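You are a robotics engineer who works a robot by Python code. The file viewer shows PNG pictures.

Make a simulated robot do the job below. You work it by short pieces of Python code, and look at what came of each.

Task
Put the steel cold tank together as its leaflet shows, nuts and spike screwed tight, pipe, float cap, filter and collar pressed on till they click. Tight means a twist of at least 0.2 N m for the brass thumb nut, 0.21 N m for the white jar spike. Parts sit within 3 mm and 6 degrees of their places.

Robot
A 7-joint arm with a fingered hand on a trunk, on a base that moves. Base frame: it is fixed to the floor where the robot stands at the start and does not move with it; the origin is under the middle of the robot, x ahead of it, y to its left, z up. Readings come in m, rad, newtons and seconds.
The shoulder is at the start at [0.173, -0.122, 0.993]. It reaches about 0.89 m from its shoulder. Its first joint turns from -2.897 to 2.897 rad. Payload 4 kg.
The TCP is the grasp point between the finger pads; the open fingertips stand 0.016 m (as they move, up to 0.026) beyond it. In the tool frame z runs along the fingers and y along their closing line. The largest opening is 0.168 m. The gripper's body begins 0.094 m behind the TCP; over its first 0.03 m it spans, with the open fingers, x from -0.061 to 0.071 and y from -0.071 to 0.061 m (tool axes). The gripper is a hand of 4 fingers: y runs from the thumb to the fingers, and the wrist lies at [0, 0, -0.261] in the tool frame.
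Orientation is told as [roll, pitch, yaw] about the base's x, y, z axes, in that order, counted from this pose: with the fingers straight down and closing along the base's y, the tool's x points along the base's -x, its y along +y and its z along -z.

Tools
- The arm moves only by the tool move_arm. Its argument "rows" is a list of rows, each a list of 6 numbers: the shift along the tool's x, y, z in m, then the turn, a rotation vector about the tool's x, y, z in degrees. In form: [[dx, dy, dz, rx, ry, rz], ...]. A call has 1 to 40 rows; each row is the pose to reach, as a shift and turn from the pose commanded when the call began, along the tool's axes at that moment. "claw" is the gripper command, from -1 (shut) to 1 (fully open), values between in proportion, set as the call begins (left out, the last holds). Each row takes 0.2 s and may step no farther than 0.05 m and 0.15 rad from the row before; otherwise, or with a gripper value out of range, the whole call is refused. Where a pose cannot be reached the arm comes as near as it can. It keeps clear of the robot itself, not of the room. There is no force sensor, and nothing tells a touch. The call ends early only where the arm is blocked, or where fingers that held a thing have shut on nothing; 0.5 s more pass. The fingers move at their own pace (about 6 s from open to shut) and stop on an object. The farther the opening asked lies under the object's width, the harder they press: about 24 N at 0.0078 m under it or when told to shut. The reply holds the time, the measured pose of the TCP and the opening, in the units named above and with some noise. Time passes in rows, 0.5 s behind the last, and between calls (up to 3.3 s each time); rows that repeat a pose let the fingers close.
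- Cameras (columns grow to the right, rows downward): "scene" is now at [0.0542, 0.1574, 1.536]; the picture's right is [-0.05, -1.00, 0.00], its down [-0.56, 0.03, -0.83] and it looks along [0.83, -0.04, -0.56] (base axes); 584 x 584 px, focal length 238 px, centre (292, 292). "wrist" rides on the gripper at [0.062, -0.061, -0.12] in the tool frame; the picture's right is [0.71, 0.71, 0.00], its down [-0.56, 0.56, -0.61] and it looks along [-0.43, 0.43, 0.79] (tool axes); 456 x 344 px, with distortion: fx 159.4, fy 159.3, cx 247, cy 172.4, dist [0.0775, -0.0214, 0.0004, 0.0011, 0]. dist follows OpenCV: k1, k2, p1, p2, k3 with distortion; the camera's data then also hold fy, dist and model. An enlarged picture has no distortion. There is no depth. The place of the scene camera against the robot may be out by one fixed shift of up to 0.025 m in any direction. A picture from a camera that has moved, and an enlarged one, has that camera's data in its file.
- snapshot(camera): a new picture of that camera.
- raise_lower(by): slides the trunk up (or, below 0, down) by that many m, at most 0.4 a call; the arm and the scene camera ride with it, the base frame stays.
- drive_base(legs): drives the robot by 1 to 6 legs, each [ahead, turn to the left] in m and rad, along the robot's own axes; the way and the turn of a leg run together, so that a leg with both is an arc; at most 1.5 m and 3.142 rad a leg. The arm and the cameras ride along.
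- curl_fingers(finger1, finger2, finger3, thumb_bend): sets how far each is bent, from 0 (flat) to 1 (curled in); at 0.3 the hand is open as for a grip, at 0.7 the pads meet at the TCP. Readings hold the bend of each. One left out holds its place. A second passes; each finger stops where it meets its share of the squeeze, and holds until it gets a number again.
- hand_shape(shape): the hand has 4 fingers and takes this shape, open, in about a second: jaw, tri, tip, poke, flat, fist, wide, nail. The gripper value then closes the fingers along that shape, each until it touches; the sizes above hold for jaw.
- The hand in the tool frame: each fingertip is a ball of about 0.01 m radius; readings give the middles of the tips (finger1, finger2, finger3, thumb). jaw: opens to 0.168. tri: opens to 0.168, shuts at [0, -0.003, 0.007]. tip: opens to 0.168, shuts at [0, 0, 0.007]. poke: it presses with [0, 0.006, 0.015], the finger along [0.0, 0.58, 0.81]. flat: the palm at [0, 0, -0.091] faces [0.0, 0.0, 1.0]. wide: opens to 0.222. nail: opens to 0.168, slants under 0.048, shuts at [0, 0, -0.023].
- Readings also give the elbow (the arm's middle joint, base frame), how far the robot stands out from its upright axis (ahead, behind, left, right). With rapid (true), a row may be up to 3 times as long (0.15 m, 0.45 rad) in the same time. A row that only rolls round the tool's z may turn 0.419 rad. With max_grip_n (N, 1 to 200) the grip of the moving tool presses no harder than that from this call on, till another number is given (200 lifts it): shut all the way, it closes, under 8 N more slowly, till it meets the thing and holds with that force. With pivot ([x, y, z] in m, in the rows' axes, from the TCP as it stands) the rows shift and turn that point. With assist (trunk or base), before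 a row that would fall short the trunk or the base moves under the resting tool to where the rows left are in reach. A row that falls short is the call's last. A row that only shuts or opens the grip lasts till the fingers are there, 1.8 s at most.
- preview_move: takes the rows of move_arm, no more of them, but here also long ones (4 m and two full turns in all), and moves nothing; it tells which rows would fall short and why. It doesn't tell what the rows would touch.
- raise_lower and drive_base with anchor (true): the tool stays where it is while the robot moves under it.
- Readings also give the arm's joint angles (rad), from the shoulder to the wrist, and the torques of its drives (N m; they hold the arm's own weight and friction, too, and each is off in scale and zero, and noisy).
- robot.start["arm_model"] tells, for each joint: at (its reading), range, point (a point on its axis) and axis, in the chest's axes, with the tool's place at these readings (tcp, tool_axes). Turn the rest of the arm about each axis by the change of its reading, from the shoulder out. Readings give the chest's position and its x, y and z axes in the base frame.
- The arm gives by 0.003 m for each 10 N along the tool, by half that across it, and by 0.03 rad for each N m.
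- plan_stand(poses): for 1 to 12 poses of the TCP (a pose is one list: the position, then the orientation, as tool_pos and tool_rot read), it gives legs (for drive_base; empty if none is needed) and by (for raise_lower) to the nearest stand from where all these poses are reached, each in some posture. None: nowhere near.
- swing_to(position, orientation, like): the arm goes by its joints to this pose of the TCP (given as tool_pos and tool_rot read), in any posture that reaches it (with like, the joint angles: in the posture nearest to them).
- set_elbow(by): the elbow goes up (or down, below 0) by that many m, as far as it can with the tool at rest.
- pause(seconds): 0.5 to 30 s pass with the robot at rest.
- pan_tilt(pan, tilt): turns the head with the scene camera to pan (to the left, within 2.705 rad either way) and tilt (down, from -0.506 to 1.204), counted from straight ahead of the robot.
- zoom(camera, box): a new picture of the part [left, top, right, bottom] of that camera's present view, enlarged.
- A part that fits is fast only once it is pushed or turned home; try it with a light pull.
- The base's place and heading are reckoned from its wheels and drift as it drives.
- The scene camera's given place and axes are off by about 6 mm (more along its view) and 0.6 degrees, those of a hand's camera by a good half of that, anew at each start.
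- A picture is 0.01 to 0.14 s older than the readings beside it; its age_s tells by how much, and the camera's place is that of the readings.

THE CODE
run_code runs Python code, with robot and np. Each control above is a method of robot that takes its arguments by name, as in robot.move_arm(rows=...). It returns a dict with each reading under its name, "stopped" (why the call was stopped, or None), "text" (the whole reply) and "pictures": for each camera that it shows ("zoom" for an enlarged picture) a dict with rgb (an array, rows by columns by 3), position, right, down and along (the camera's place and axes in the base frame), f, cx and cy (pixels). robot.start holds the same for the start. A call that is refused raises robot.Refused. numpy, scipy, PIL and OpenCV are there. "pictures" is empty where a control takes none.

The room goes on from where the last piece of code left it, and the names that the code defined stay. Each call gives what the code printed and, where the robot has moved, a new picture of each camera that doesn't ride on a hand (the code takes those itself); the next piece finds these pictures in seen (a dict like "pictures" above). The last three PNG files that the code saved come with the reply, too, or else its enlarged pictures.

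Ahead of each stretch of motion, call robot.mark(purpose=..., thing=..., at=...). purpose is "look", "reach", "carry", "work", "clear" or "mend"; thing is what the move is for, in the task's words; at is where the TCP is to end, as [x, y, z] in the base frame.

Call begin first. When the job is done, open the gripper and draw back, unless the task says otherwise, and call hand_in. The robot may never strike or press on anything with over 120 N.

Request:
begin()

```text
The code runs in /workdir/runs/start0.
time: 0.0
tool_pos: [0.4753, -0.1489, 1.1128]
tool_rot: [-0.002, 0.0, 0.001]
finger_gap: 0.1679
shape: jaw
bend: [0.3, 0.3, 0.3, 0.3]
fingertips: [[0.0937, -0.0005, 0.0076], [-0.0003, 0.0929, 0.0076], [-0.0925, -0.0003, 0.0072], [-0.0001, -0.0931, 0.0073]]
joint angles: [0.822, -0.71, -0.072, 1.641, -0.065, 1.573, -1.616]
joint torques: [0.06, 0.23, -7.06, -6.98, -0.07, -0.03, -0.01]
elbow: [0.1926, -0.1237, 1.337]
trunk travel left (down, up): [-0.557, 0.033]
robot x, y, heading: [0.0008, 0.0001, -0.002]
stands out: [0.58, 0.255, 0.267, 0.267]
chest position: [-0.0003, -0.0008, 1.074]
chest axes: [[1.0, 0.0, 0.0], [0.0, 1.0, 0.0], [0.0, 0.0, 1.0]]
head pan, tilt: [-0.049, 0.59]
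at 0 s; pictures: scene
```

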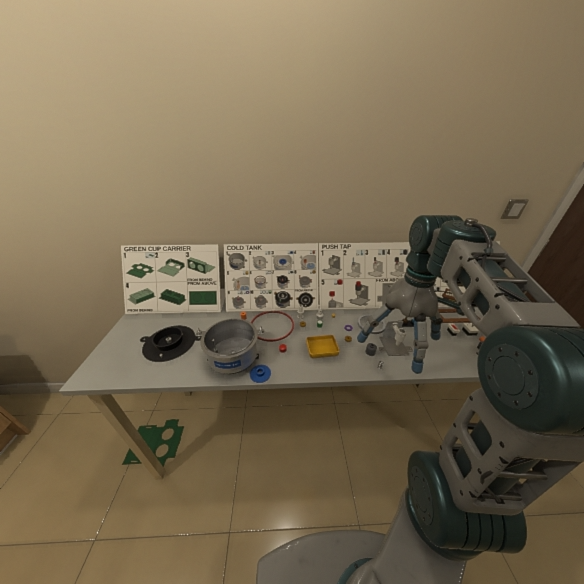

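```python
from PIL import Image
import json
print({k:v for k,v in robot.start.items() if k!='pictures'})
r=robot.zoom(camera='scene',box=[222,232,322,322])
p=r['pictures']['zoom']
print({k:(v if k!='rgb' else v.shape) for k,v in p.items()})
Image.fromarray(p['rgb']).save('z1.png')
r=robot.zoom(camera='scene',box=[130,290,300,400])
Image.fromarray(r['pictures']['zoom']['rgb']).save('z2.png')
r=robot.zoom(camera='scene',box=[270,290,420,400])
Image.fromarray(r['pictures']['zoom']['rgb']).save('z3.png')
```

```text
{'stopped': None, 'text': 'time: 0.0\ntool_pos: [0.4753, -0.1489, 1.1128]\ntool_rot: [-0.002, 0.0, 0.001]\nfinger_gap: 0.1679\nshape: jaw\nbend: [0.3, 0.3, 0.3, 0.3]\nfingertips: [[0.0937, -0.0005, 0.0076], [-0.0003, 0.0929, 0.0076], [-0.0925, -0.0003, 0.0072], [-0.0001, -0.0931, 0.0073]]\njoint angles: [0.822, -0.71, -0.072, 1.641, -0.065, 1.573, -1.616]\njoint torques: [0.06, 0.23, -7.06, -6.98, -0.07, -0.03, -0.01]\nelbow: [0.1926, -0.1237, 1.337]\ntrunk travel left (down, up): [-0.557, 0.033]\nrobot x, y, heading: [0.0008, 0.0001, -0.002]\nstands out: [0.58, 0.255, 0.267, 0.267]\nchest position: [-0.0003, -0.0008, 1.074]\nchest axes: [[1.0, 0.0, 0.0], [0.0, 1.0, 0.0], [0.0, 0.0, 1.0]]\nhead pan, tilt: [-0.049, 0.59]', 'time': 0.0, 'tool_pos': [0.4753, -0.1489, 1.1128], 'tool_rot': [-0.002, 0.0, 0.001], 'finger_gap': 0.1679, 'shape': 'jaw', 'bend': [0.3, 0.3, 0.3, 0.3], 'fingertips': [[0.0937, -0.0005, 0.0076], [-0.0003, 0.0929, 0.0076], [-0.0925, -0.0003, 0.0072], [-0.0001, -0.0931, 0.0073]], 'joint angles': [0.822, -0.71, -0.072, 1.641, -0.065, 1.573, -1.616], 'joint torques': [0.06, 0.23, -7.06, -6.98, -0.07, -0.03, -0.01], 'elbow': [0.1926, -0.1237, 1.337], 'trunk travel left (down, up)': [-0.557, 0.033], 'robot x, y, heading': [0.0008, 0.0001, -0.002], 'stands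 out': [0.58, 0.255, 0.267, 0.267], 'chest position': [-0.0003, -0.0008, 1.074], 'chest axes': [[1.0, 0.0, 0.0], [0.0, 1.0, 0.0], [0.0, 0.0, 1.0]], 'head pan, tilt': [-0.049, 0.59], 'arm_model': {'at': [0.82118, -0.71087, -0.07156, 1.64061, -0.0651, 1.57254, -1.616], 'range': [[-2.86234, 2.86234], [-2.35619, 2.35619], [-1.46608, 2.05949], [0.03491, 2.56563], [-1.46608, 1.46608], [-2.00713, 2.00713], [-3.00197, 3.00197]], 'point': [[0.06, 0.0, -0.1597], [0.1731, -0.1215, -0.0797], [0.1731, -0.1215, 0.0001], [0.1901, -0.1234, 0.2642], [0.4002, -0.1467, 0.3006], [0.475, -0.15, 0.3007], [0.475, -0.1501, 0.2307]], 'axis': [[0.0, 0.0, -1.0], [0.0, 0.0, -1.0], [0.1102, 0.9939, 0.0], [0.1102, 0.9939, 0.0], [0.0018, -0.0002, -1.0], [0.0452, 0.999, -0.0001], [0.0, -0.0001, -1.0]], 'slides': [False, False, False, False, False, False, False], 'tcp': [0.4751, -0.1501, 0.0399], 'tool_axes': [[-1.0, 0.0, 0.0], [0.0, 1.0, -0.0001], [0.0, -0.0001, -1.0]]}}
{'position': array([0.0542, 0.1574, 1.536 ]), 'right': array([-0.0485, -0.9988,  0.    ]), 'down': array([-0.5558,  0.027 , -0.8308]), 'along': array([ 0.8299, -0.0403, -0.5565]), 'f': 1388.1, 'cx': 408.8, 'cy': 379.6, 'age_s': 0.045, 'rgb': (584, 584, 3)}
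at 0 s; pictures: z1.png, z2.png, z3.png
```

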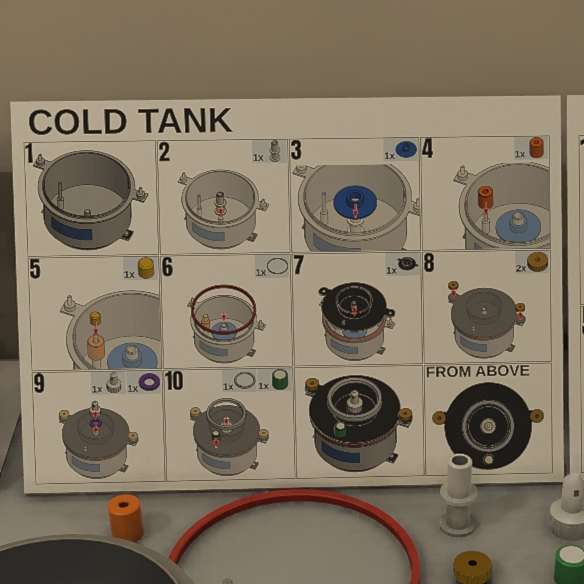

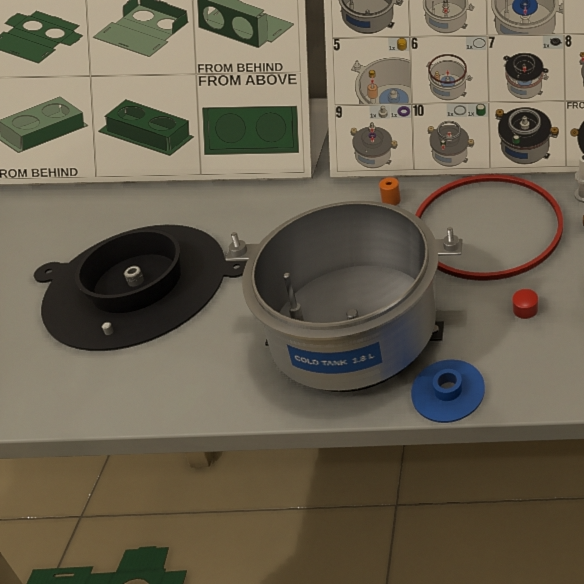

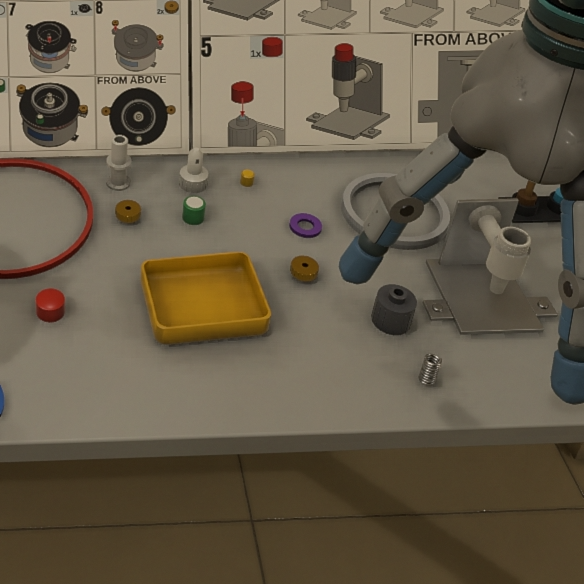

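```python
def Z(box,name,cam='scene',up=1):
    r=robot.zoom(camera=cam,box=box)
    p=r['pictures']['zoom']
    im=Image.fromarray(p['rgb'])
    if up!=1: im=im.resize((int(im.width*up),int(im.height*up)),Image.LANCZOS)
    im.save(name)
    return p
a=Z([224,252,274,302],'z1.png',up=1.6)
b=Z([270,252,320,302],'z2.png',up=1.6)
c=Z([224,280,274,330],'z3.png',up=1.6)
```

```text
at 0 s; pictures: z1.png, z2.png, z3.png
```

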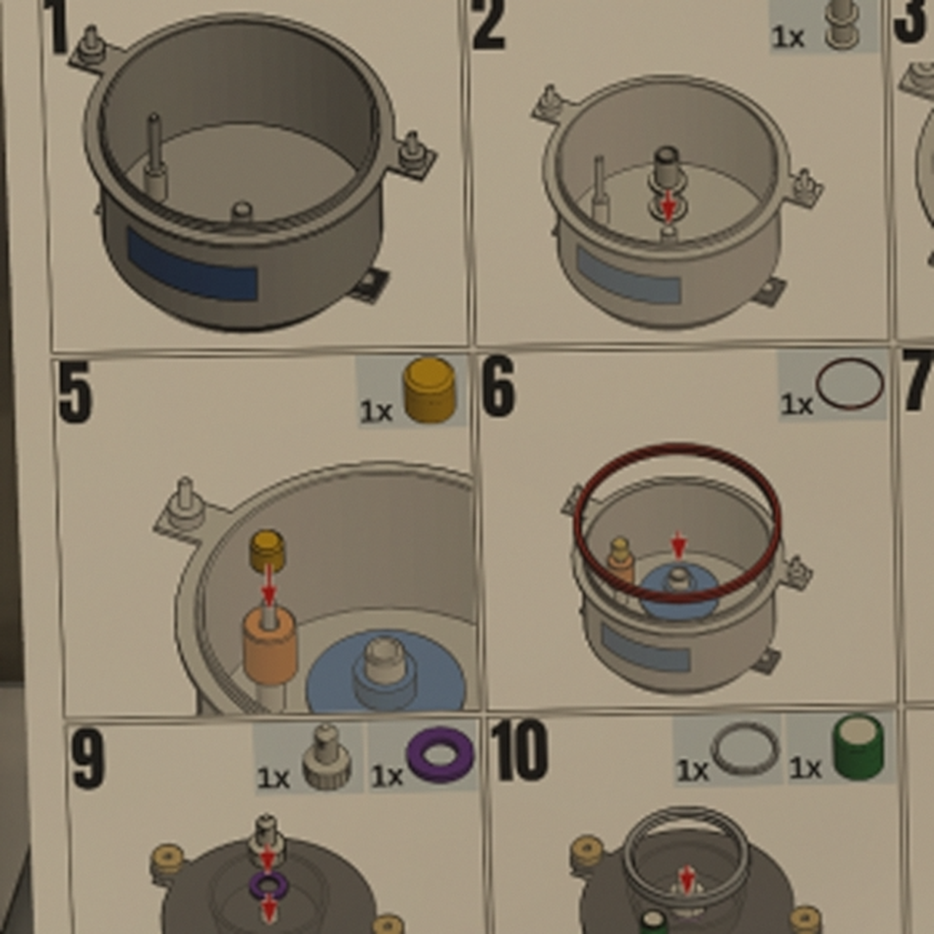

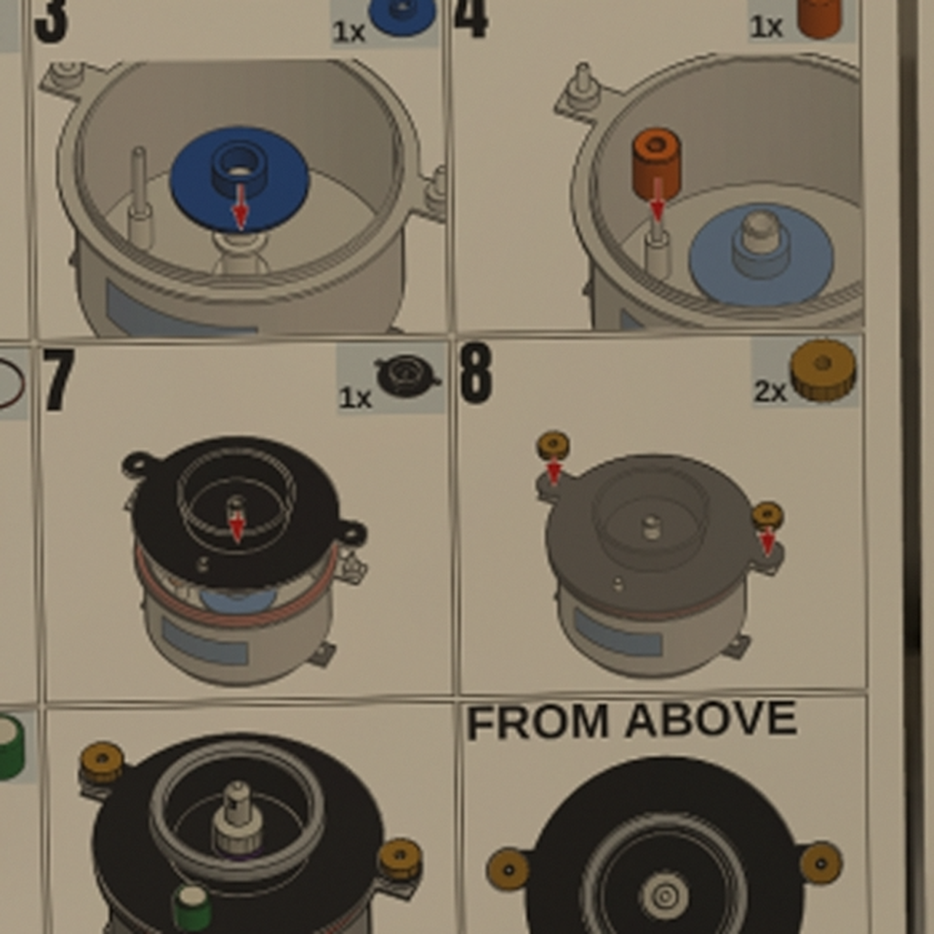

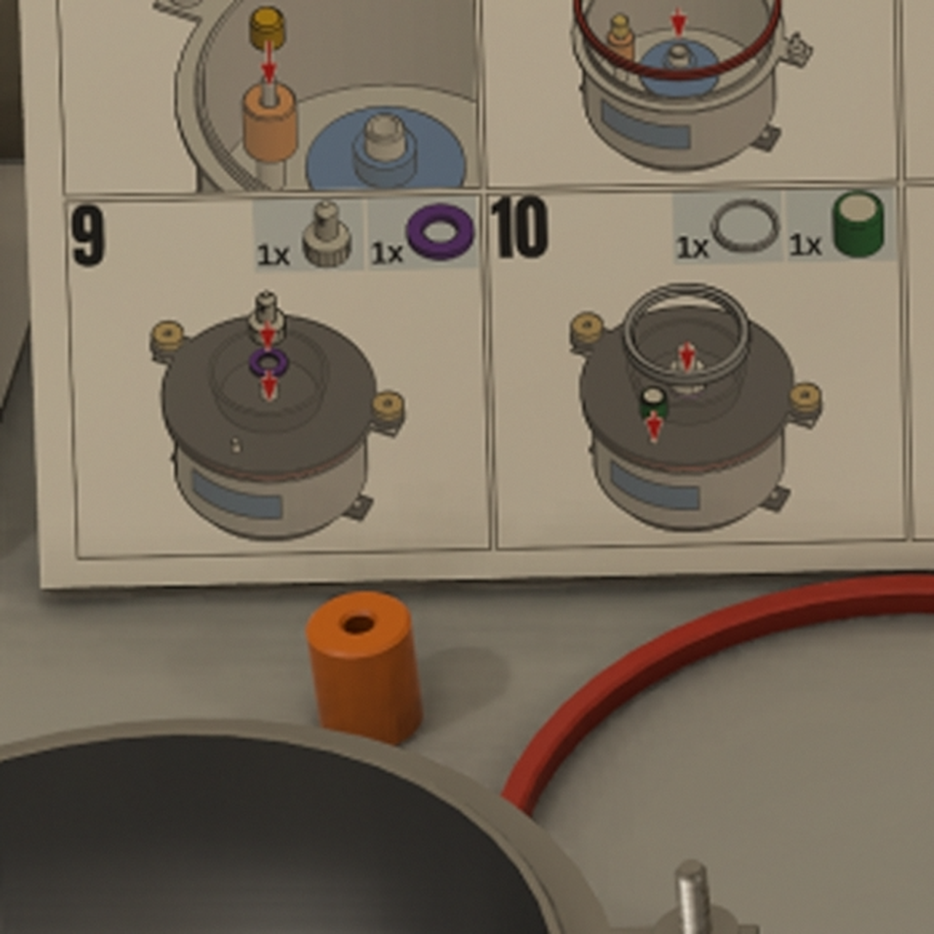

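```python
d=Z([270,280,320,330],'z1.png',up=1.6)
r=robot.snapshot(camera='wrist')
w0=r['pictures']['wrist']
print({k:(v if k!='rgb' else v.shape) for k,v in w0.items()})
Image.fromarray(w0['rgb']).resize((912,688),Image.LANCZOS).save('z2.png')
s0=robot.snapshot(camera='scene')['pictures']['scene']
print({k:(v if k!='rgb' else v.shape) for k,v in s0.items()})
Image.fromarray(s0['rgb']).resize((1168,1168),Image.LANCZOS).save('z3.png')
print(r.keys())
```

```text
{'position': array([ 0.4141, -0.2103,  1.2322]), 'right': array([-0.7073,  0.7069,  0.    ]), 'down': array([0.5577, 0.558 , 0.6144]), 'along': array([ 0.4343,  0.4346, -0.789 ]), 'f': 159.4, 'cx': 247.0, 'cy': 172.4, 'fy': 159.3, 'dist': array([ 0.0775, -0.0214,  0.0004,  0.0011,  0.    ]), 'model': 'radial', 'age_s': 0.04, 'rgb': (344, 456, 3)}
{'position': array([0.0542, 0.1574, 1.536 ]), 'right': array([-0.0485, -0.9988,  0.    ]), 'down': array([-0.5558,  0.027 , -0.8308]), 'along': array([ 0.8299, -0.0403, -0.5565]), 'f': 237.7, 'cx': 292.0, 'cy': 292.0, 'age_s': 0.045, 'rgb': (584, 584, 3)}
dict_keys(['stopped', 'text', 'taken', 'pictures'])
at 0 s; pictures: z1.png, z2.png, z3.png
```

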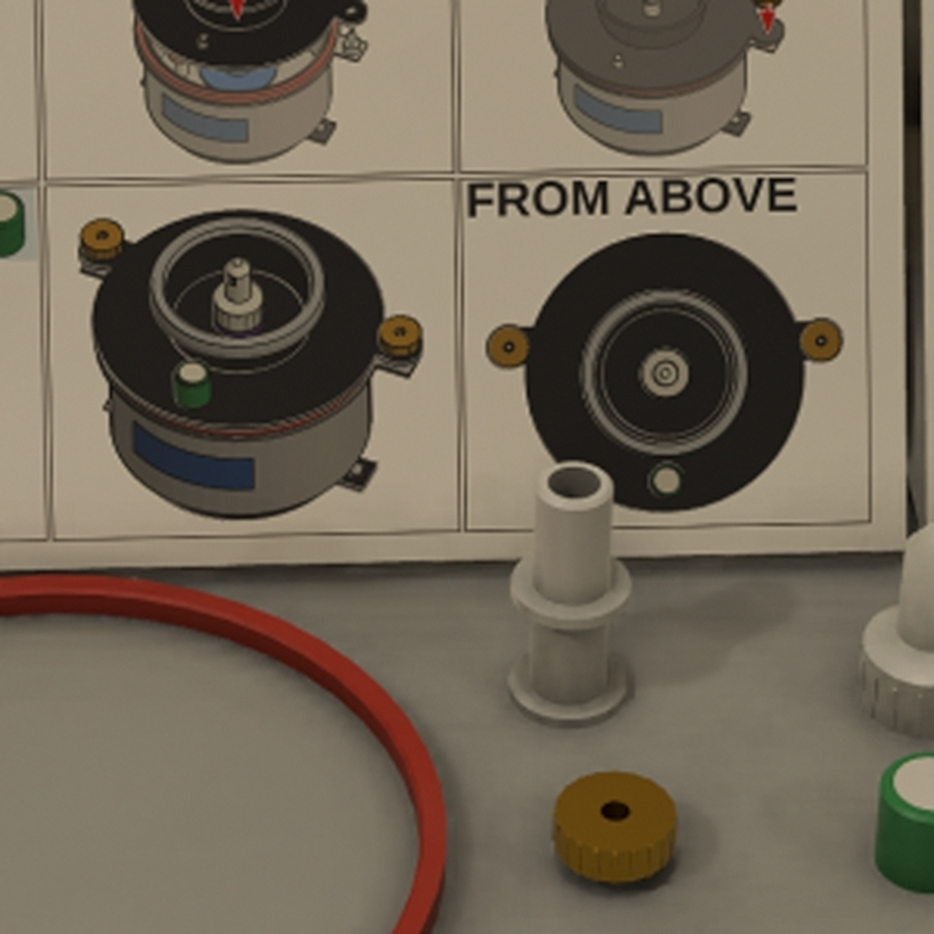

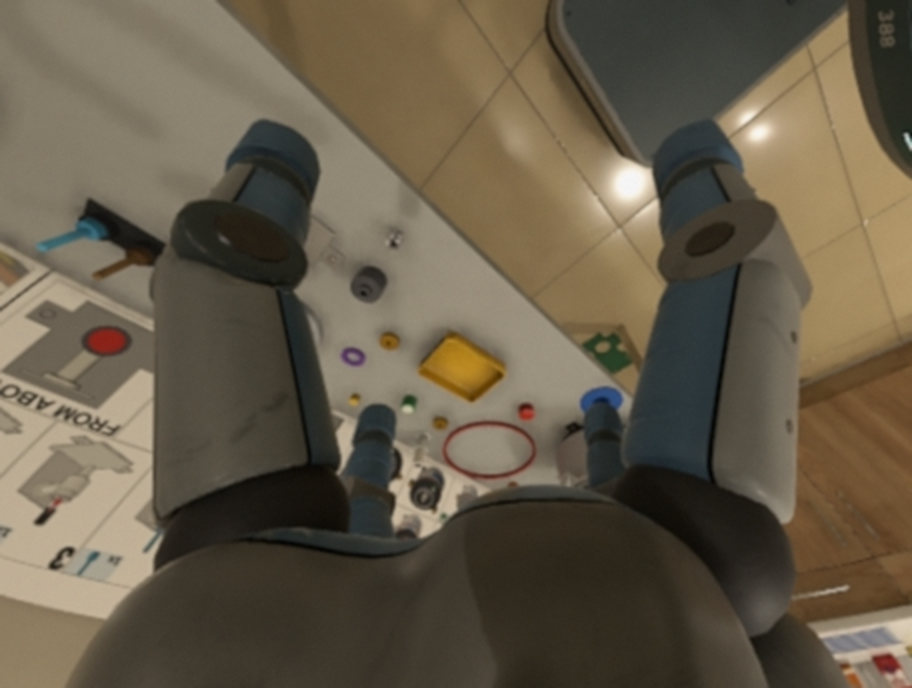

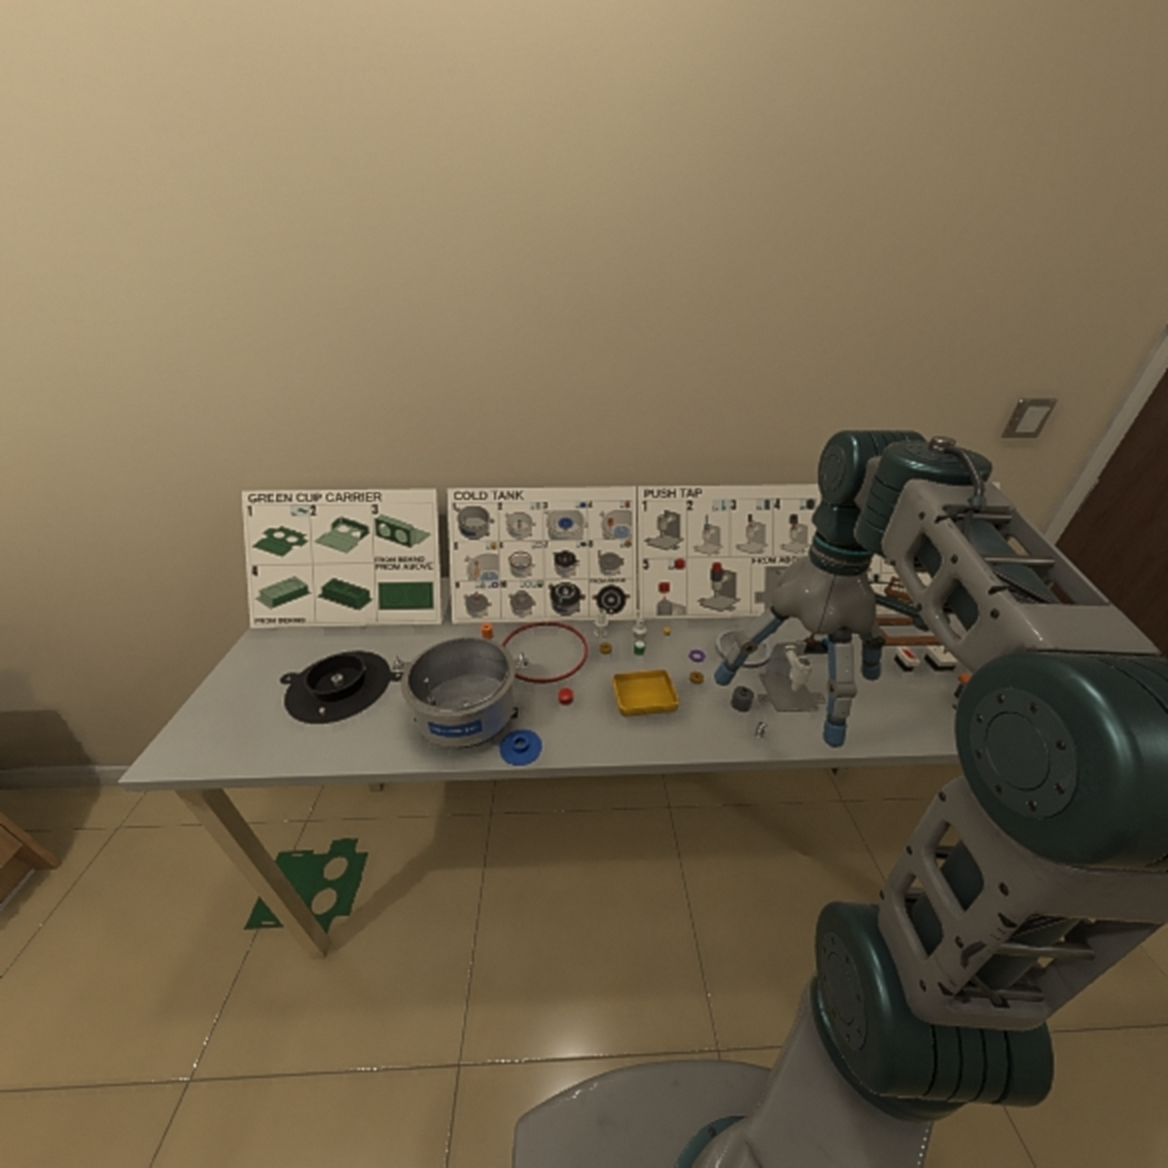

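```python
import cv2
from scipy.spatial.transform import Rotation as Rot
from scipy.optimize import least_squares
def ray(p,u,v):
    if 'dist' in p and p.get('dist') is not None:
        K=np.array([[p['f'],0,p['cx']],[0,p.get('fy',p['f']),p['cy']],[0,0,1]])
        x,y=cv2.undistortPoints(np.array([[[u,v]]],float),K,np.array(p['dist'],float))[0,0]
    else:
        x=(u-p['cx'])/p['f']; y=(v-p['cy'])/p.get('fy',p['f'])
    d=np.array(p['right'])*x+np.array(p['down'])*y+np.array(p['along'])
    return np.array(p['position'],float), d/np.linalg.norm(d)
def onz(p,u,v,z):
    o,d=ray(p,u,v); return o+d*(z-o[2])/d[2]
def tri(rays):
    A=np.zeros((3,3));b=np.zeros(3)
    for o,d in rays:
        M=np.eye(3)-np.outer(d,d);A+=M;b+=M@o
    x=np.linalg.solve(A,b)
    return x,[np.linalg.norm(np.cross(x-o,d)) for o,d in rays]
wz0=Z([160,125,280,245],'z1.png',cam='wrist',up=2)
print({k:(v if k!='rgb' else v.shape) for k,v in wz0.items()})
sz0=Z([272,290,392,410],'z2.png',up=2)
print({k:(v if k!='rgb' else v.shape) for k,v in sz0.items()})
sz1=Z([135,280,275,420],'z3.png',up=2)
```

```text
{'position': array([ 0.4141, -0.2103,  1.2322]), 'right': array([-0.7073,  0.7069,  0.    ]), 'down': array([0.5577, 0.558 , 0.6144]), 'along': array([ 0.4343,  0.4346, -0.789 ]), 'f': 466.4, 'cx': 304.7, 'cy': 137.6, 'age_s': 0.04, 'rgb': (347, 456, 3)}
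{'position': array([0.0542, 0.1574, 1.536 ]), 'right': array([-0.0485, -0.9988,  0.    ]), 'down': array([-0.5558,  0.027 , -0.8308]), 'along': array([ 0.8299, -0.0403, -0.5565]), 'f': 1156.7, 'cx': 97.3, 'cy': 9.7, 'age_s': 0.045, 'rgb': (584, 584, 3)}
at 0 s; pictures: z1.png, z2.png, z3.png
```

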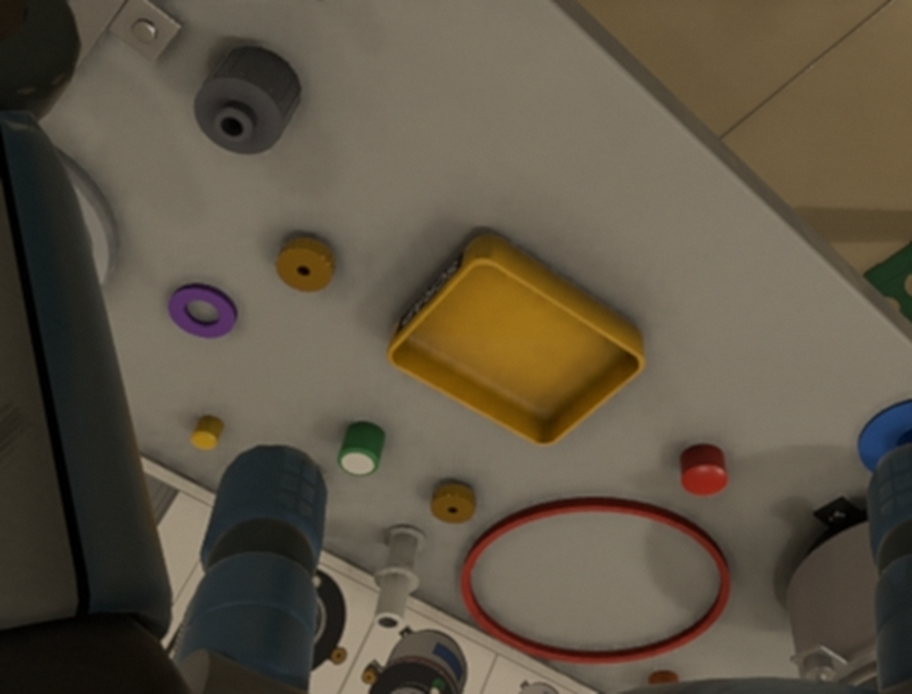

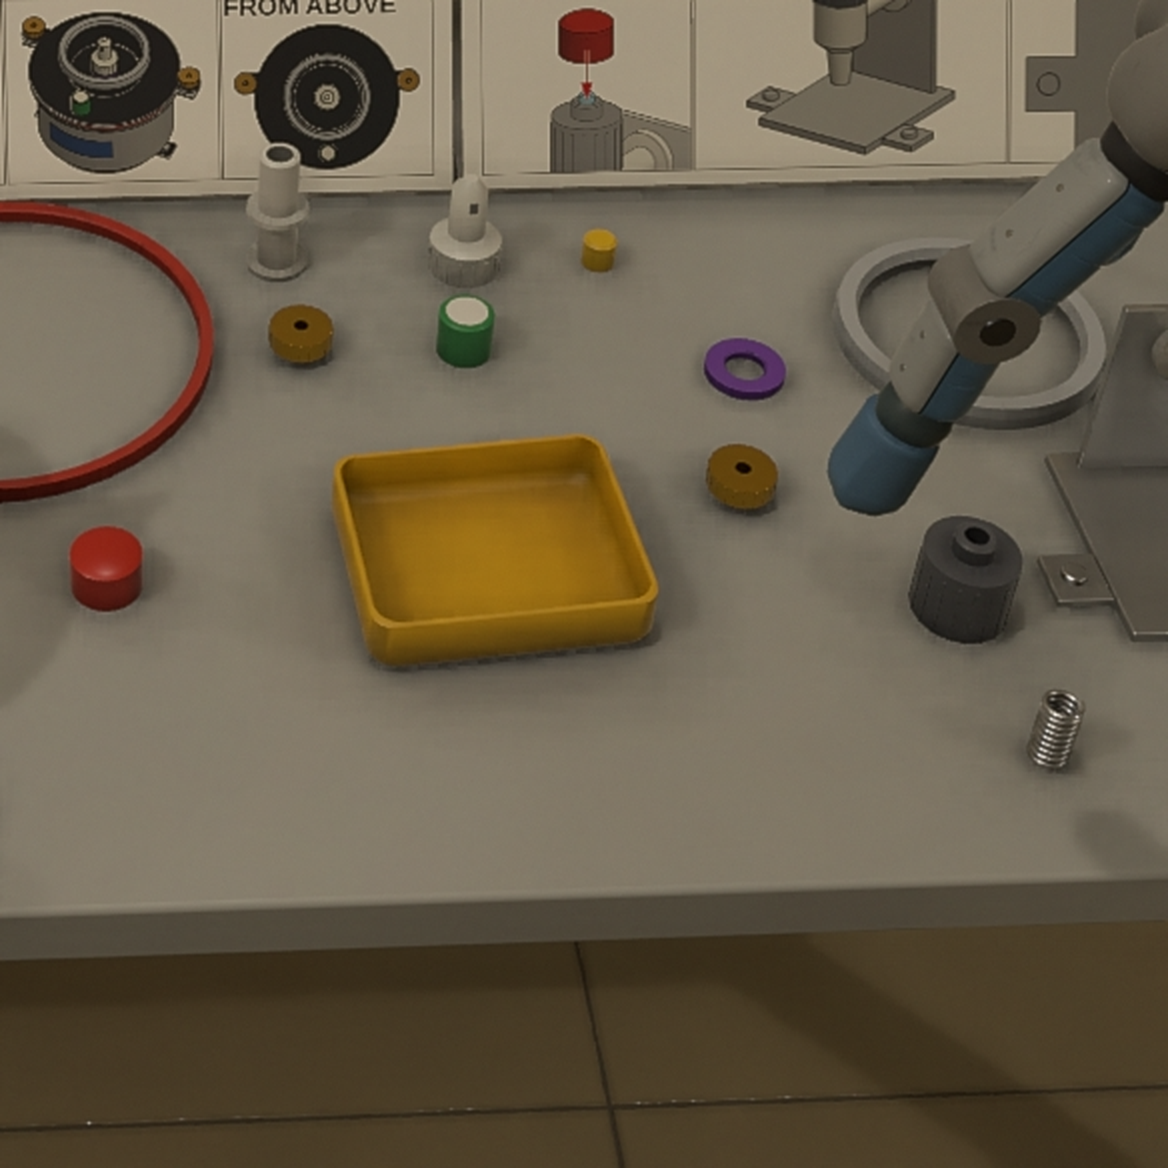

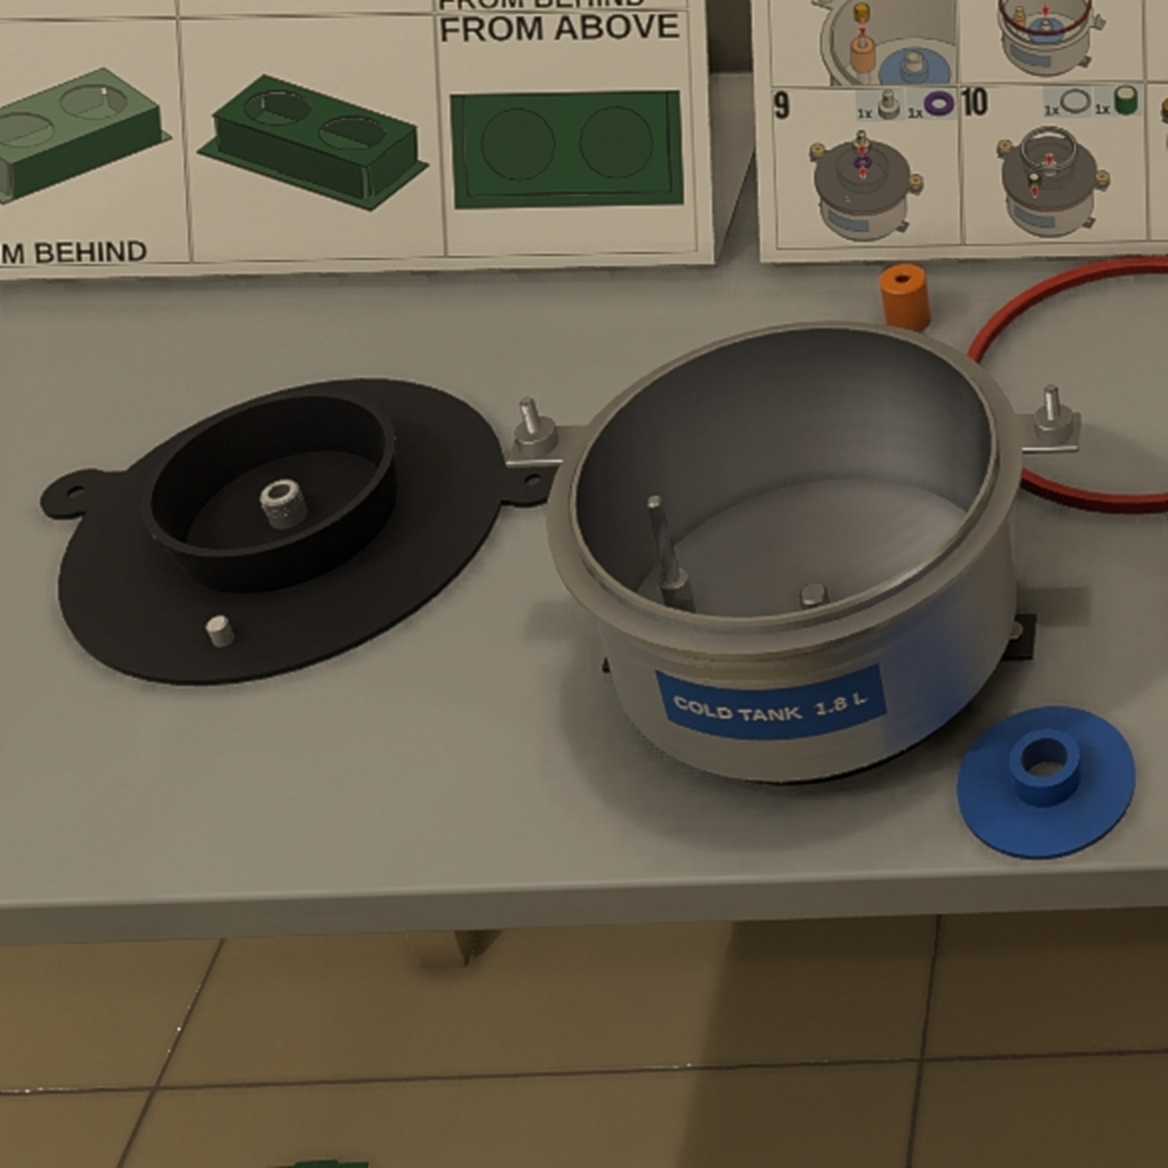

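```python
pairs={'nutB':((303,271),(743,468)),'nutA':((452,510),(301,325)),'filter':((358,462),(466,311)),'pipe':((387,621),(280,154)),
'washer':((202,311),(745,366)),'cap':((205,439),(599,240)),'red':((704,480),(106,549)),'grey':((232,125),(977,536))}
for k,(a,b) in pairs.items():
    x,e=tri([ray(wz0,a[0]/2,a[1]/2),ray(sz0,b[0]/2,b[1]/2)])
    print(k,x.round(4),np.round(e,4))
```

```text
nutB [ 0.7503 -0.1091  0.8323] [0.0006 0.0006]
nutA [0.8423 0.0711 0.8403] [0.0004 0.0004]
filter [ 0.8421 -0.0036  0.8452] [0. 0.]
pipe [0.9045 0.0766 0.891 ] [0.001 0.001]
washer [ 0.8272 -0.1308  0.8193] [0.0004 0.0004]
cap [ 0.9055 -0.0777  0.8325] [0.0006 0.0006]
red [0.7015 0.1609 0.8475] [0.0017 0.0017]
grey [ 0.6851 -0.1846  0.854 ] [0.0021 0.0021]
at 0 s; pictures: none, as the robot has not moved
```

```python
zt=0.82
for k,(u,v,z) in {'edgeL':(0,908,zt),'edgeR':(1168,868,zt),'baffle':(1046,780,zt),'lidc':(285,520,zt+.01),'lidholeL':(75,490,zt+0.005),'lidholeR':(533,480,zt+.005),'studL':(528,402,zt+.13),'studR':(1051,388,zt+.13),'float':(903,278,zt+.03),'stub':(815,592,zt+.03),'rod':(654,501,zt+.085),'rimL':(548,515,zt+.11),'rimR':(1024,440,zt+.11),'footR':(1016,630,zt),'leaf':(760,262,zt)}.items():
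    print(k,onz(sz1,u/2,v/2,z).round(3))
for k,(u,v,z) in {'collar':(970,325,zt+.01),'gasketR':(213,330,zt),'edge':(1168,876,zt),'spike':(466,245,zt+.018)}.items():
    print(k,onz(sz0,u/2,v/2,z).round(3))
```

```text
edgeL [0.563 0.662 0.82 ]
edgeR [0.558 0.191 0.82 ]
baffle [0.604 0.244 0.82 ]
lidc [0.765 0.622 0.83 ]
lidholeL [0.796 0.737 0.825]
lidholeR [0.792 0.511 0.825]
studL [0.71  0.464 0.95 ]
studR [0.708 0.239 0.95 ]
float [0.913 0.339 0.85 ]
stub [0.688 0.351 0.85 ]
rod [0.693 0.415 0.905]
rimL [0.662 0.447 0.93 ]
rimR [0.697 0.251 0.93 ]
footR [0.688 0.263 0.82 ]
leaf [0.969 0.431 0.82 ]
collar [ 0.839 -0.236  0.83 ]
gasketR [0.863 0.11  0.82 ]
edge [ 0.554 -0.216  0.82 ]
spike [ 0.897 -0.012  0.838]
at 0 s; pictures: none, as the robot has not moved
```

```python
import pickle,time
def mosaic(cam,box,F=None):
    l,t,r_,b=box
    tw,th=(96,96) if cam=='scene' else (76,57)
    ov=4 if cam=='scene' else 8
    nx=max(1,int(np.ceil((r_-l-ov)/(tw-ov))));ny=max(1,int(np.ceil((b-t-ov)/(th-ov))))
    xs=np.linspace(l,r_-tw,nx) if nx>1 else [(l+r_-tw)/2]
    ys=np.linspace(t,b-th,ny) if ny>1 else [(t+b-th)/2]
    tiles=[]
    for y in ys:
        for x in xs:
            x=int(round(x));y=int(round(y))
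            tiles.append(robot.zoom(camera=cam,box=[x,y,x+tw,y+th])['pictures']['zoom'])
    F=F or (1446. if cam=='scene' else 1000.)
    ex=np.array([[(0-p['cx'])/p['f'],(0-p['cy'])/p['f'],(p['rgb'].shape[1]-p['cx'])/p['f'],(p['rgb'].shape[0]-p['cy'])/p['f']] for p in tiles])
    x0,y0=ex[:,0].min(),ex[:,1].min();x1,y1=ex[:,2].max(),ex[:,3].max()
    W=int((x1-x0)*F);H=int((y1-y0)*F);cx=-x0*F;cy=-y0*F
    acc=np.zeros((H,W,3),np.float32);wt=np.zeros((H,W),np.float32)
    for p in tiles:
        s=F/p['f']
        # continuous coords: pixel centre at +0.5
        M=np.array([[s,0,cx-s*p['cx']+0.5*s-0.5],[0,s,cy-s*p['cy']+0.5*s-0.5]])
        h,w=p['rgb'].shape[:2]
        m=np.minimum(np.minimum(np.arange(w)+.5,w-.5-np.arange(w))[None,:],np.minimum(np.arange(h)+.5,h-.5-np.arange(h))[:,None]).clip(0,12).astype(np.float32)
        mm=cv2.warpAffine(m,M,(W,H),flags=cv2.INTER_LINEAR)
        acc+=cv2.warpAffine(p['rgb'].astype(np.float32),M,(W,H),flags=cv2.INTER_CUBIC,borderMode=cv2.BORDER_REPLICATE)*mm[...,None];wt+=mm
    out={k:np.array(tiles[0][k]) for k in('position','right','down','along')}
    out.update(f=F,cx=cx,cy=cy,rgb=(acc/np.maximum(wt,1e-6)[...,None]).clip(0,255).astype(np.uint8),cam=cam)
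    return out
t0=time.time()
S0=mosaic('scene',[135,300,410,396]); W0=mosaic('wrist',[150,120,320,250])
print(time.time()-t0,S0['rgb'].shape,W0['rgb'].shape)
Image.fromarray(S0['rgb']).save('z1.png');Image.fromarray(W0['rgb']).save('z2.png')
poses=[[0.765,0.622,0.85,0,0,0],[0.839,-0.236,0.83,0,0,0],[0.905,-0.078,0.83,0,0,0],[0.913,0.339,0.85,0,0,0],[0.604,0.244,0.83,0,0,0],[0.69,0.35,1.05,0,0,0],[0.71,0.464,1.0,0,0,0],[0.765,0.622,1.02,0,0,0],[0.839,-0.236,0.95,0,0,0]]
print(robot.plan_stand(poses=poses)['text'])
print([m for m in dir(robot) if not m.startswith('_')])
```

```text
3.6781492233276367 (584, 1673, 3) (812, 1047, 3)
legs: None
by: None
['Refused', 'start']
at 0 s; pictures: scene, z1.png, z2.png
```

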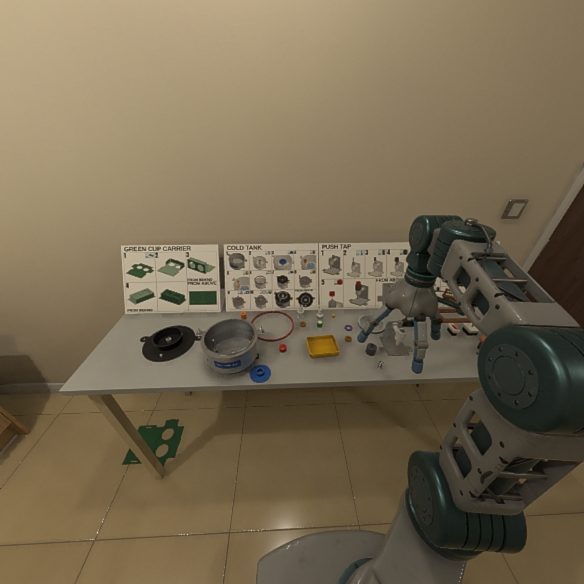

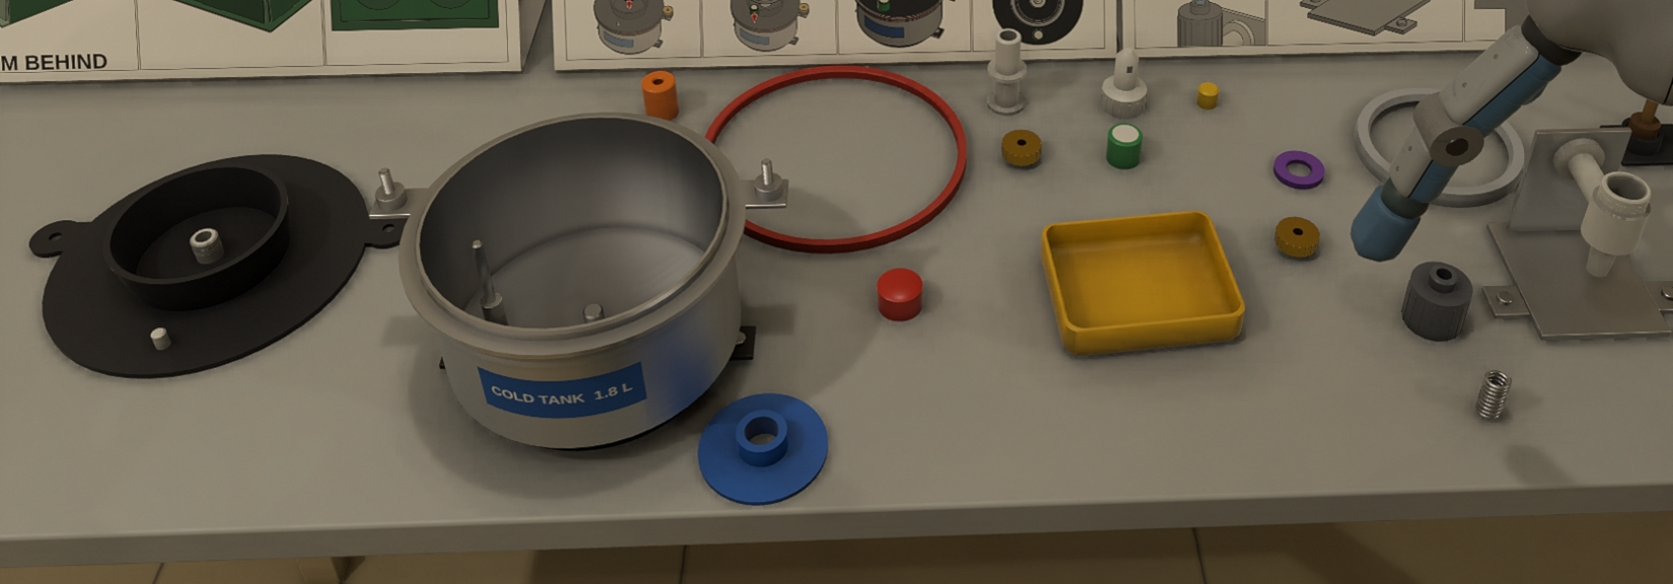

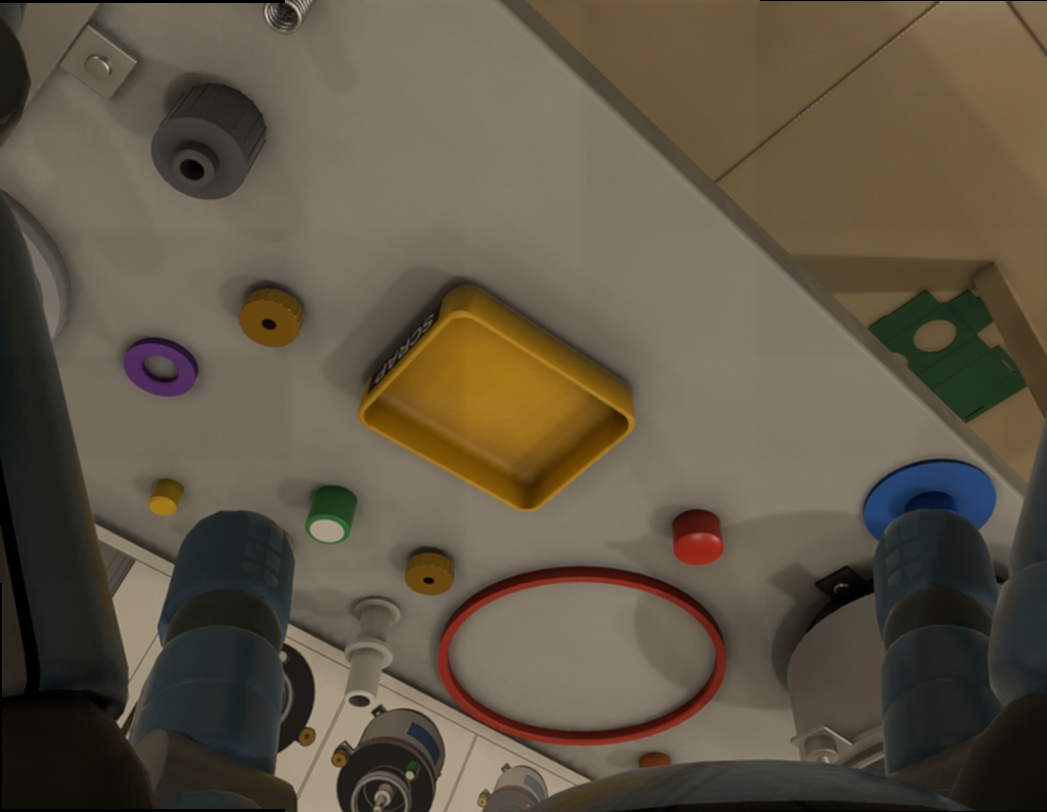

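```python
AM=robot.start['arm_model']
q0=np.array(AM['at']);PT=np.array(AM['point']);AX=np.array(AM['axis']);AX/=np.linalg.norm(AX,axis=1)[:,None];RNG=np.array(AM['range'])
def fk(q,full=False):
    R=np.eye(3);t=np.zeros(3);pts=[];axs=[]
    for i in range(7):
        pts.append(R@PT[i]+t);axs.append(R@AX[i])
        Ri=Rot.from_rotvec(AX[i]*(q[i]-q0[i])).as_matrix()
        t=t+R@(PT[i]-Ri@PT[i]);R=R@Ri
    p=R@np.array(AM['tcp'])+t;Rt=R@np.array(AM['tool_axes']).T
    return (p,Rt,np.array(pts),np.array(axs)) if full else (p,Rt)
for name,idx in {'lid':[0],'collar':[1],'cap':[2],'float':[3],'baffle':[4],'tank':[5,6],'cap+tank':[2,3,4,5,6],'lid+tank':[0,3,4,5,6,7],'collar+tank':[1,2,3,4,5,6,8],'nocollar':[0,2,3,4,5,6,7]}.items():
    print(name,robot.plan_stand(poses=[poses[i] for i in idx])['text'].replace('\n',' '))
print(np.linalg.norm(PT[3]-PT[2]),np.linalg.norm(PT[4]-PT[3]),np.linalg.norm(PT[5]-PT[4]),np.linalg.norm(PT[5]-PT[3]))
```

```text
lid legs: [[0.0, 0.895], [0.4802, 0.0], [0.0, -0.895]] by: 0.0
collar legs: [[0.225, 0.0]] by: 0.0
cap legs: [[0.3, 0.0]] by: 0.0
float legs: [[0.0, 0.785], [0.4243, 0.0], [0.0, -0.785]] by: 0.0
baffle legs: [[0.0, 0.785], [0.1061, 0.0], [0.0, -0.785]] by: 0.0
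tank legs: [[0.0, 0.927], [0.375, 0.0], [0.0, -0.927]] by: 0.0
cap+tank legs: [[0.0, 0.644], [0.375, 0.0], [0.0, -0.644]] by: 0.0
lid+tank legs: [[0.0, 1.052], [0.6047, 0.0], [0.0, -1.052]] by: 0.0
collar+tank legs: [[0.0, 0.464], [0.3354, 0.0], [0.0, -0.202]] by: 0.0
nocollar legs: [[0.0, 0.785], [0.4243, 0.0], [0.0, -0.262]] by: -0.1
0.26465339597292153 0.21449909090716446 0.07487282551099562 0.28845765720465805
at 0 s; pictures: scene
```

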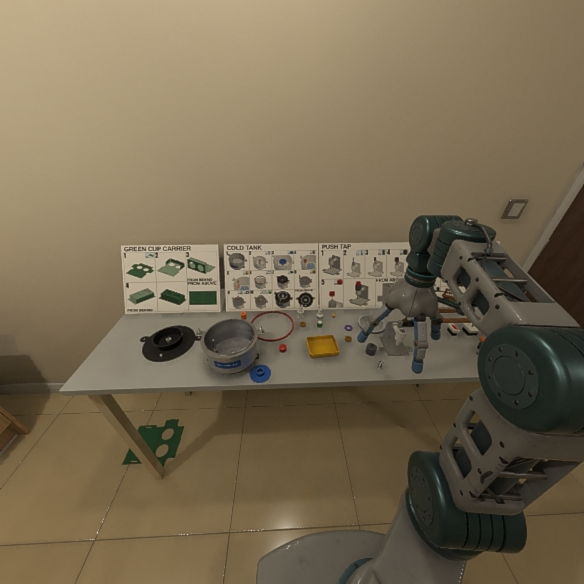

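```python
R0=np.array([[-1,0,0],[0,1,0],[0,0,-1.]])
def Rrpy(rpy): return Rot.from_euler('xyz',rpy).as_matrix()@R0
def Ryaw(deg): return Rrpy([0,0,np.radians(deg)])
CMD={'p':np.array([0.475,-0.15,1.1135]),'R':R0.copy()}
def row(p,R):
    return list(CMD['R'].T@(np.array(p)-CMD['p']))+list(np.degrees(Rot.from_matrix(CMD['R'].T@R).as_rotvec()))
for base in [(0.30,0.2),(0.27,0.2)]:
  for k,P in {'lid':(0.765,0.622,0.85),'lidup':(0.765,0.622,1.0),'collar':(0.839,-0.236,0.83),'float':(0.913,0.339,0.85),'floatup':(0.913,0.339,1.0),'cap':(0.905,-0.078,0.83),'baffle':(0.604,0.244,0.83),'tankup':(0.69,0.35,1.05)}.items():
    Pp=np.array(P)-[base[0],base[1],0]
    r=robot.preview_move(rows=[row(Pp,R0)])
    print(base,k,r['text'].replace('\n',' | '))
```

```text
(0.3, 0.2) lid every row is in reach | fingertips at the last pose, as now bent (base frame): [[0.372, 0.422, 0.842], [0.465, 0.515, 0.842], [0.558, 0.422, 0.842], [0.465, 0.329, 0.842]]
(0.3, 0.2) lidup every row is in reach | fingertips at the last pose, as now bent (base frame): [[0.372, 0.422, 0.992], [0.465, 0.515, 0.992], [0.558, 0.422, 0.992], [0.465, 0.329, 0.992]]
(0.3, 0.2) collar every row is in reach | fingertips at the last pose, as now bent (base frame): [[0.446, -0.436, 0.822], [0.539, -0.343, 0.822], [0.632, -0.436, 0.822], [0.539, -0.529, 0.822]]
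(0.3, 0.2) float every row is in reach | fingertips at the last pose, as now bent (base frame): [[0.52, 0.139, 0.842], [0.613, 0.232, 0.842], [0.706, 0.139, 0.842], [0.613, 0.046, 0.842]]
(0.3, 0.2) floatup every row is in reach | fingertips at the last pose, as now bent (base frame): [[0.52, 0.139, 0.992], [0.613, 0.232, 0.992], [0.706, 0.139, 0.992], [0.613, 0.046, 0.992]]
(0.3, 0.2) cap every row is in reach | fingertips at the last pose, as now bent (base frame): [[0.512, -0.278, 0.822], [0.605, -0.185, 0.822], [0.698, -0.278, 0.822], [0.605, -0.371, 0.822]]
(0.3, 0.2) baffle every row is in reach | fingertips at the last pose, as now bent (base frame): [[0.211, 0.044, 0.822], [0.304, 0.137, 0.822], [0.397, 0.044, 0.822], [0.304, -0.049, 0.822]]
(0.3, 0.2) tankup every row is in reach | fingertips at the last pose, as now bent (base frame): [[0.297, 0.15, 1.042], [0.39, 0.243, 1.042], [0.483, 0.15, 1.042], [0.39, 0.057, 1.042]]
(0.27, 0.2) lid every row is in reach | fingertips at the last pose, as now bent (base frame): [[0.402, 0.422, 0.842], [0.495, 0.515, 0.842], [0.588, 0.422, 0.842], [0.495, 0.329, 0.842]]
(0.27, 0.2) lidup every row is in reach | fingertips at the last pose, as now bent (base frame): [[0.402, 0.422, 0.992], [0.495, 0.515, 0.992], [0.588, 0.422, 0.992], [0.495, 0.329, 0.992]]
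(0.27, 0.2) collar every row is in reach | fingertips at the last pose, as now bent (base frame): [[0.476, -0.436, 0.822], [0.569, -0.343, 0.822], [0.662, -0.436, 0.822], [0.569, -0.529, 0.822]]
(0.27, 0.2) float every row is in reach | fingertips at the last pose, as now bent (base frame): [[0.55, 0.139, 0.842], [0.643, 0.232, 0.842], [0.736, 0.139, 0.842], [0.643, 0.046, 0.842]]
(0.27, 0.2) floatup every row is in reach | fingertips at the last pose, as now bent (base frame): [[0.55, 0.139, 0.992], [0.643, 0.232, 0.992], [0.736, 0.139, 0.992], [0.643, 0.046, 0.992]]
(0.27, 0.2) cap every row is in reach | fingertips at the last pose, as now bent (base frame): [[0.542, -0.278, 0.822], [0.635, -0.185, 0.822], [0.728, -0.278, 0.822], [0.635, -0.371, 0.822]]
(0.27, 0.2) baffle every row is in reach | fingertips at the last pose, as now bent (base frame): [[0.241, 0.044, 0.822], [0.334, 0.137, 0.822], [0.427, 0.044, 0.822], [0.334, -0.049, 0.822]]
(0.27, 0.2) tankup every row is in reach | fingertips at the last pose, as now bent (base frame): [[0.327, 0.15, 1.042], [0.42, 0.243, 1.042], [0.513, 0.15, 1.042], [0.42, 0.057, 1.042]]
at 0 s; pictures: scene
```

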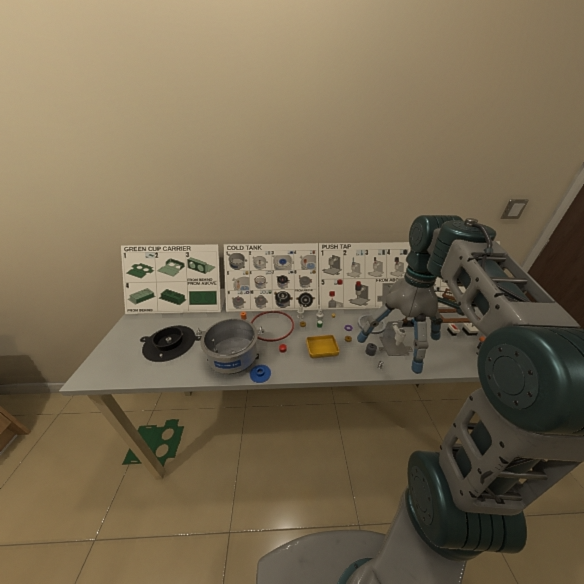

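```python
robot.mark(purpose='reach',thing='stand at the cold tank and its parts',at=[0.755,0.05,1.113])
r=robot.drive_base(legs=[[0,0.62],[0.344,0],[0,-0.62]])
print(r['text']); print(r['pictures'].keys())
LAST=r
S1=mosaic('scene',[130,330,490,490]); W1=mosaic('wrist',[130,20,350,260])
for m in(S1,W1): print({k:(v if k!='rgb' else v.shape) for k,v in m.items()})
Image.fromarray(S1['rgb']).save('z1.png');Image.fromarray(W1['rgb']).save('z2.png')
```

```text
time: 5.8
tool_pos: [0.7524, 0.0545, 1.1121]
tool_rot: [-0.001, 0.0, 0.01]
finger_gap: 0.1679
shape: jaw
bend: [0.3, 0.3, 0.3, 0.3]
fingertips: [[0.0937, -0.0005, 0.0076], [-0.0003, 0.0929, 0.0076], [-0.0925, -0.0003, 0.0072], [-0.0001, -0.0931, 0.0073]]
joint angles: [0.82, -0.71, -0.073, 1.642, -0.066, 1.573, -1.614]
joint torques: [0.08, 0.22, -6.8, -7.25, -0.14, 0.04, 0.03]
elbow: [0.4683, 0.0772, 1.3393]
trunk travel left (down, up): [-0.557, 0.033]
robot x, y, heading: [0.2725, 0.2018, 0.009]
stands out: [0.58, 0.262, 0.267, 0.267]
chest position: [0.2778, 0.2002, 1.073]
chest axes: [[1.0, 0.0094, 0.0], [-0.0094, 1.0, 0.0], [0.0, 0.0, 1.0]]
head pan, tilt: [-0.049, 0.59]
dict_keys([])
{'position': array([0.3288, 0.3587, 1.536 ]), 'right': array([-0.039 , -0.9992,  0.    ]), 'down': array([-0.5561,  0.0217, -0.8309]), 'along': array([ 0.8302, -0.0325, -0.5565]), 'f': 1446.0, 'cx': np.float64(985.5681582405422), 'cy': np.float64(-231.215990040805), 'rgb': (973, 2190, 3), 'cam': 'scene'}
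{'position': array([ 0.6916, -0.0052,  1.232 ]), 'right': array([-0.7137,  0.7004, -0.0008]), 'down': array([0.5524, 0.5634, 0.6144]), 'along': array([ 0.4307,  0.4381, -0.7891]), 'f': 1000.0, 'cx': np.float64(716.4637265936765), 'cy': np.float64(922.6468794470421), 'rgb': (1466, 1348, 3), 'cam': 'wrist'}
at 6 s; pictures: scene, z2.png
```

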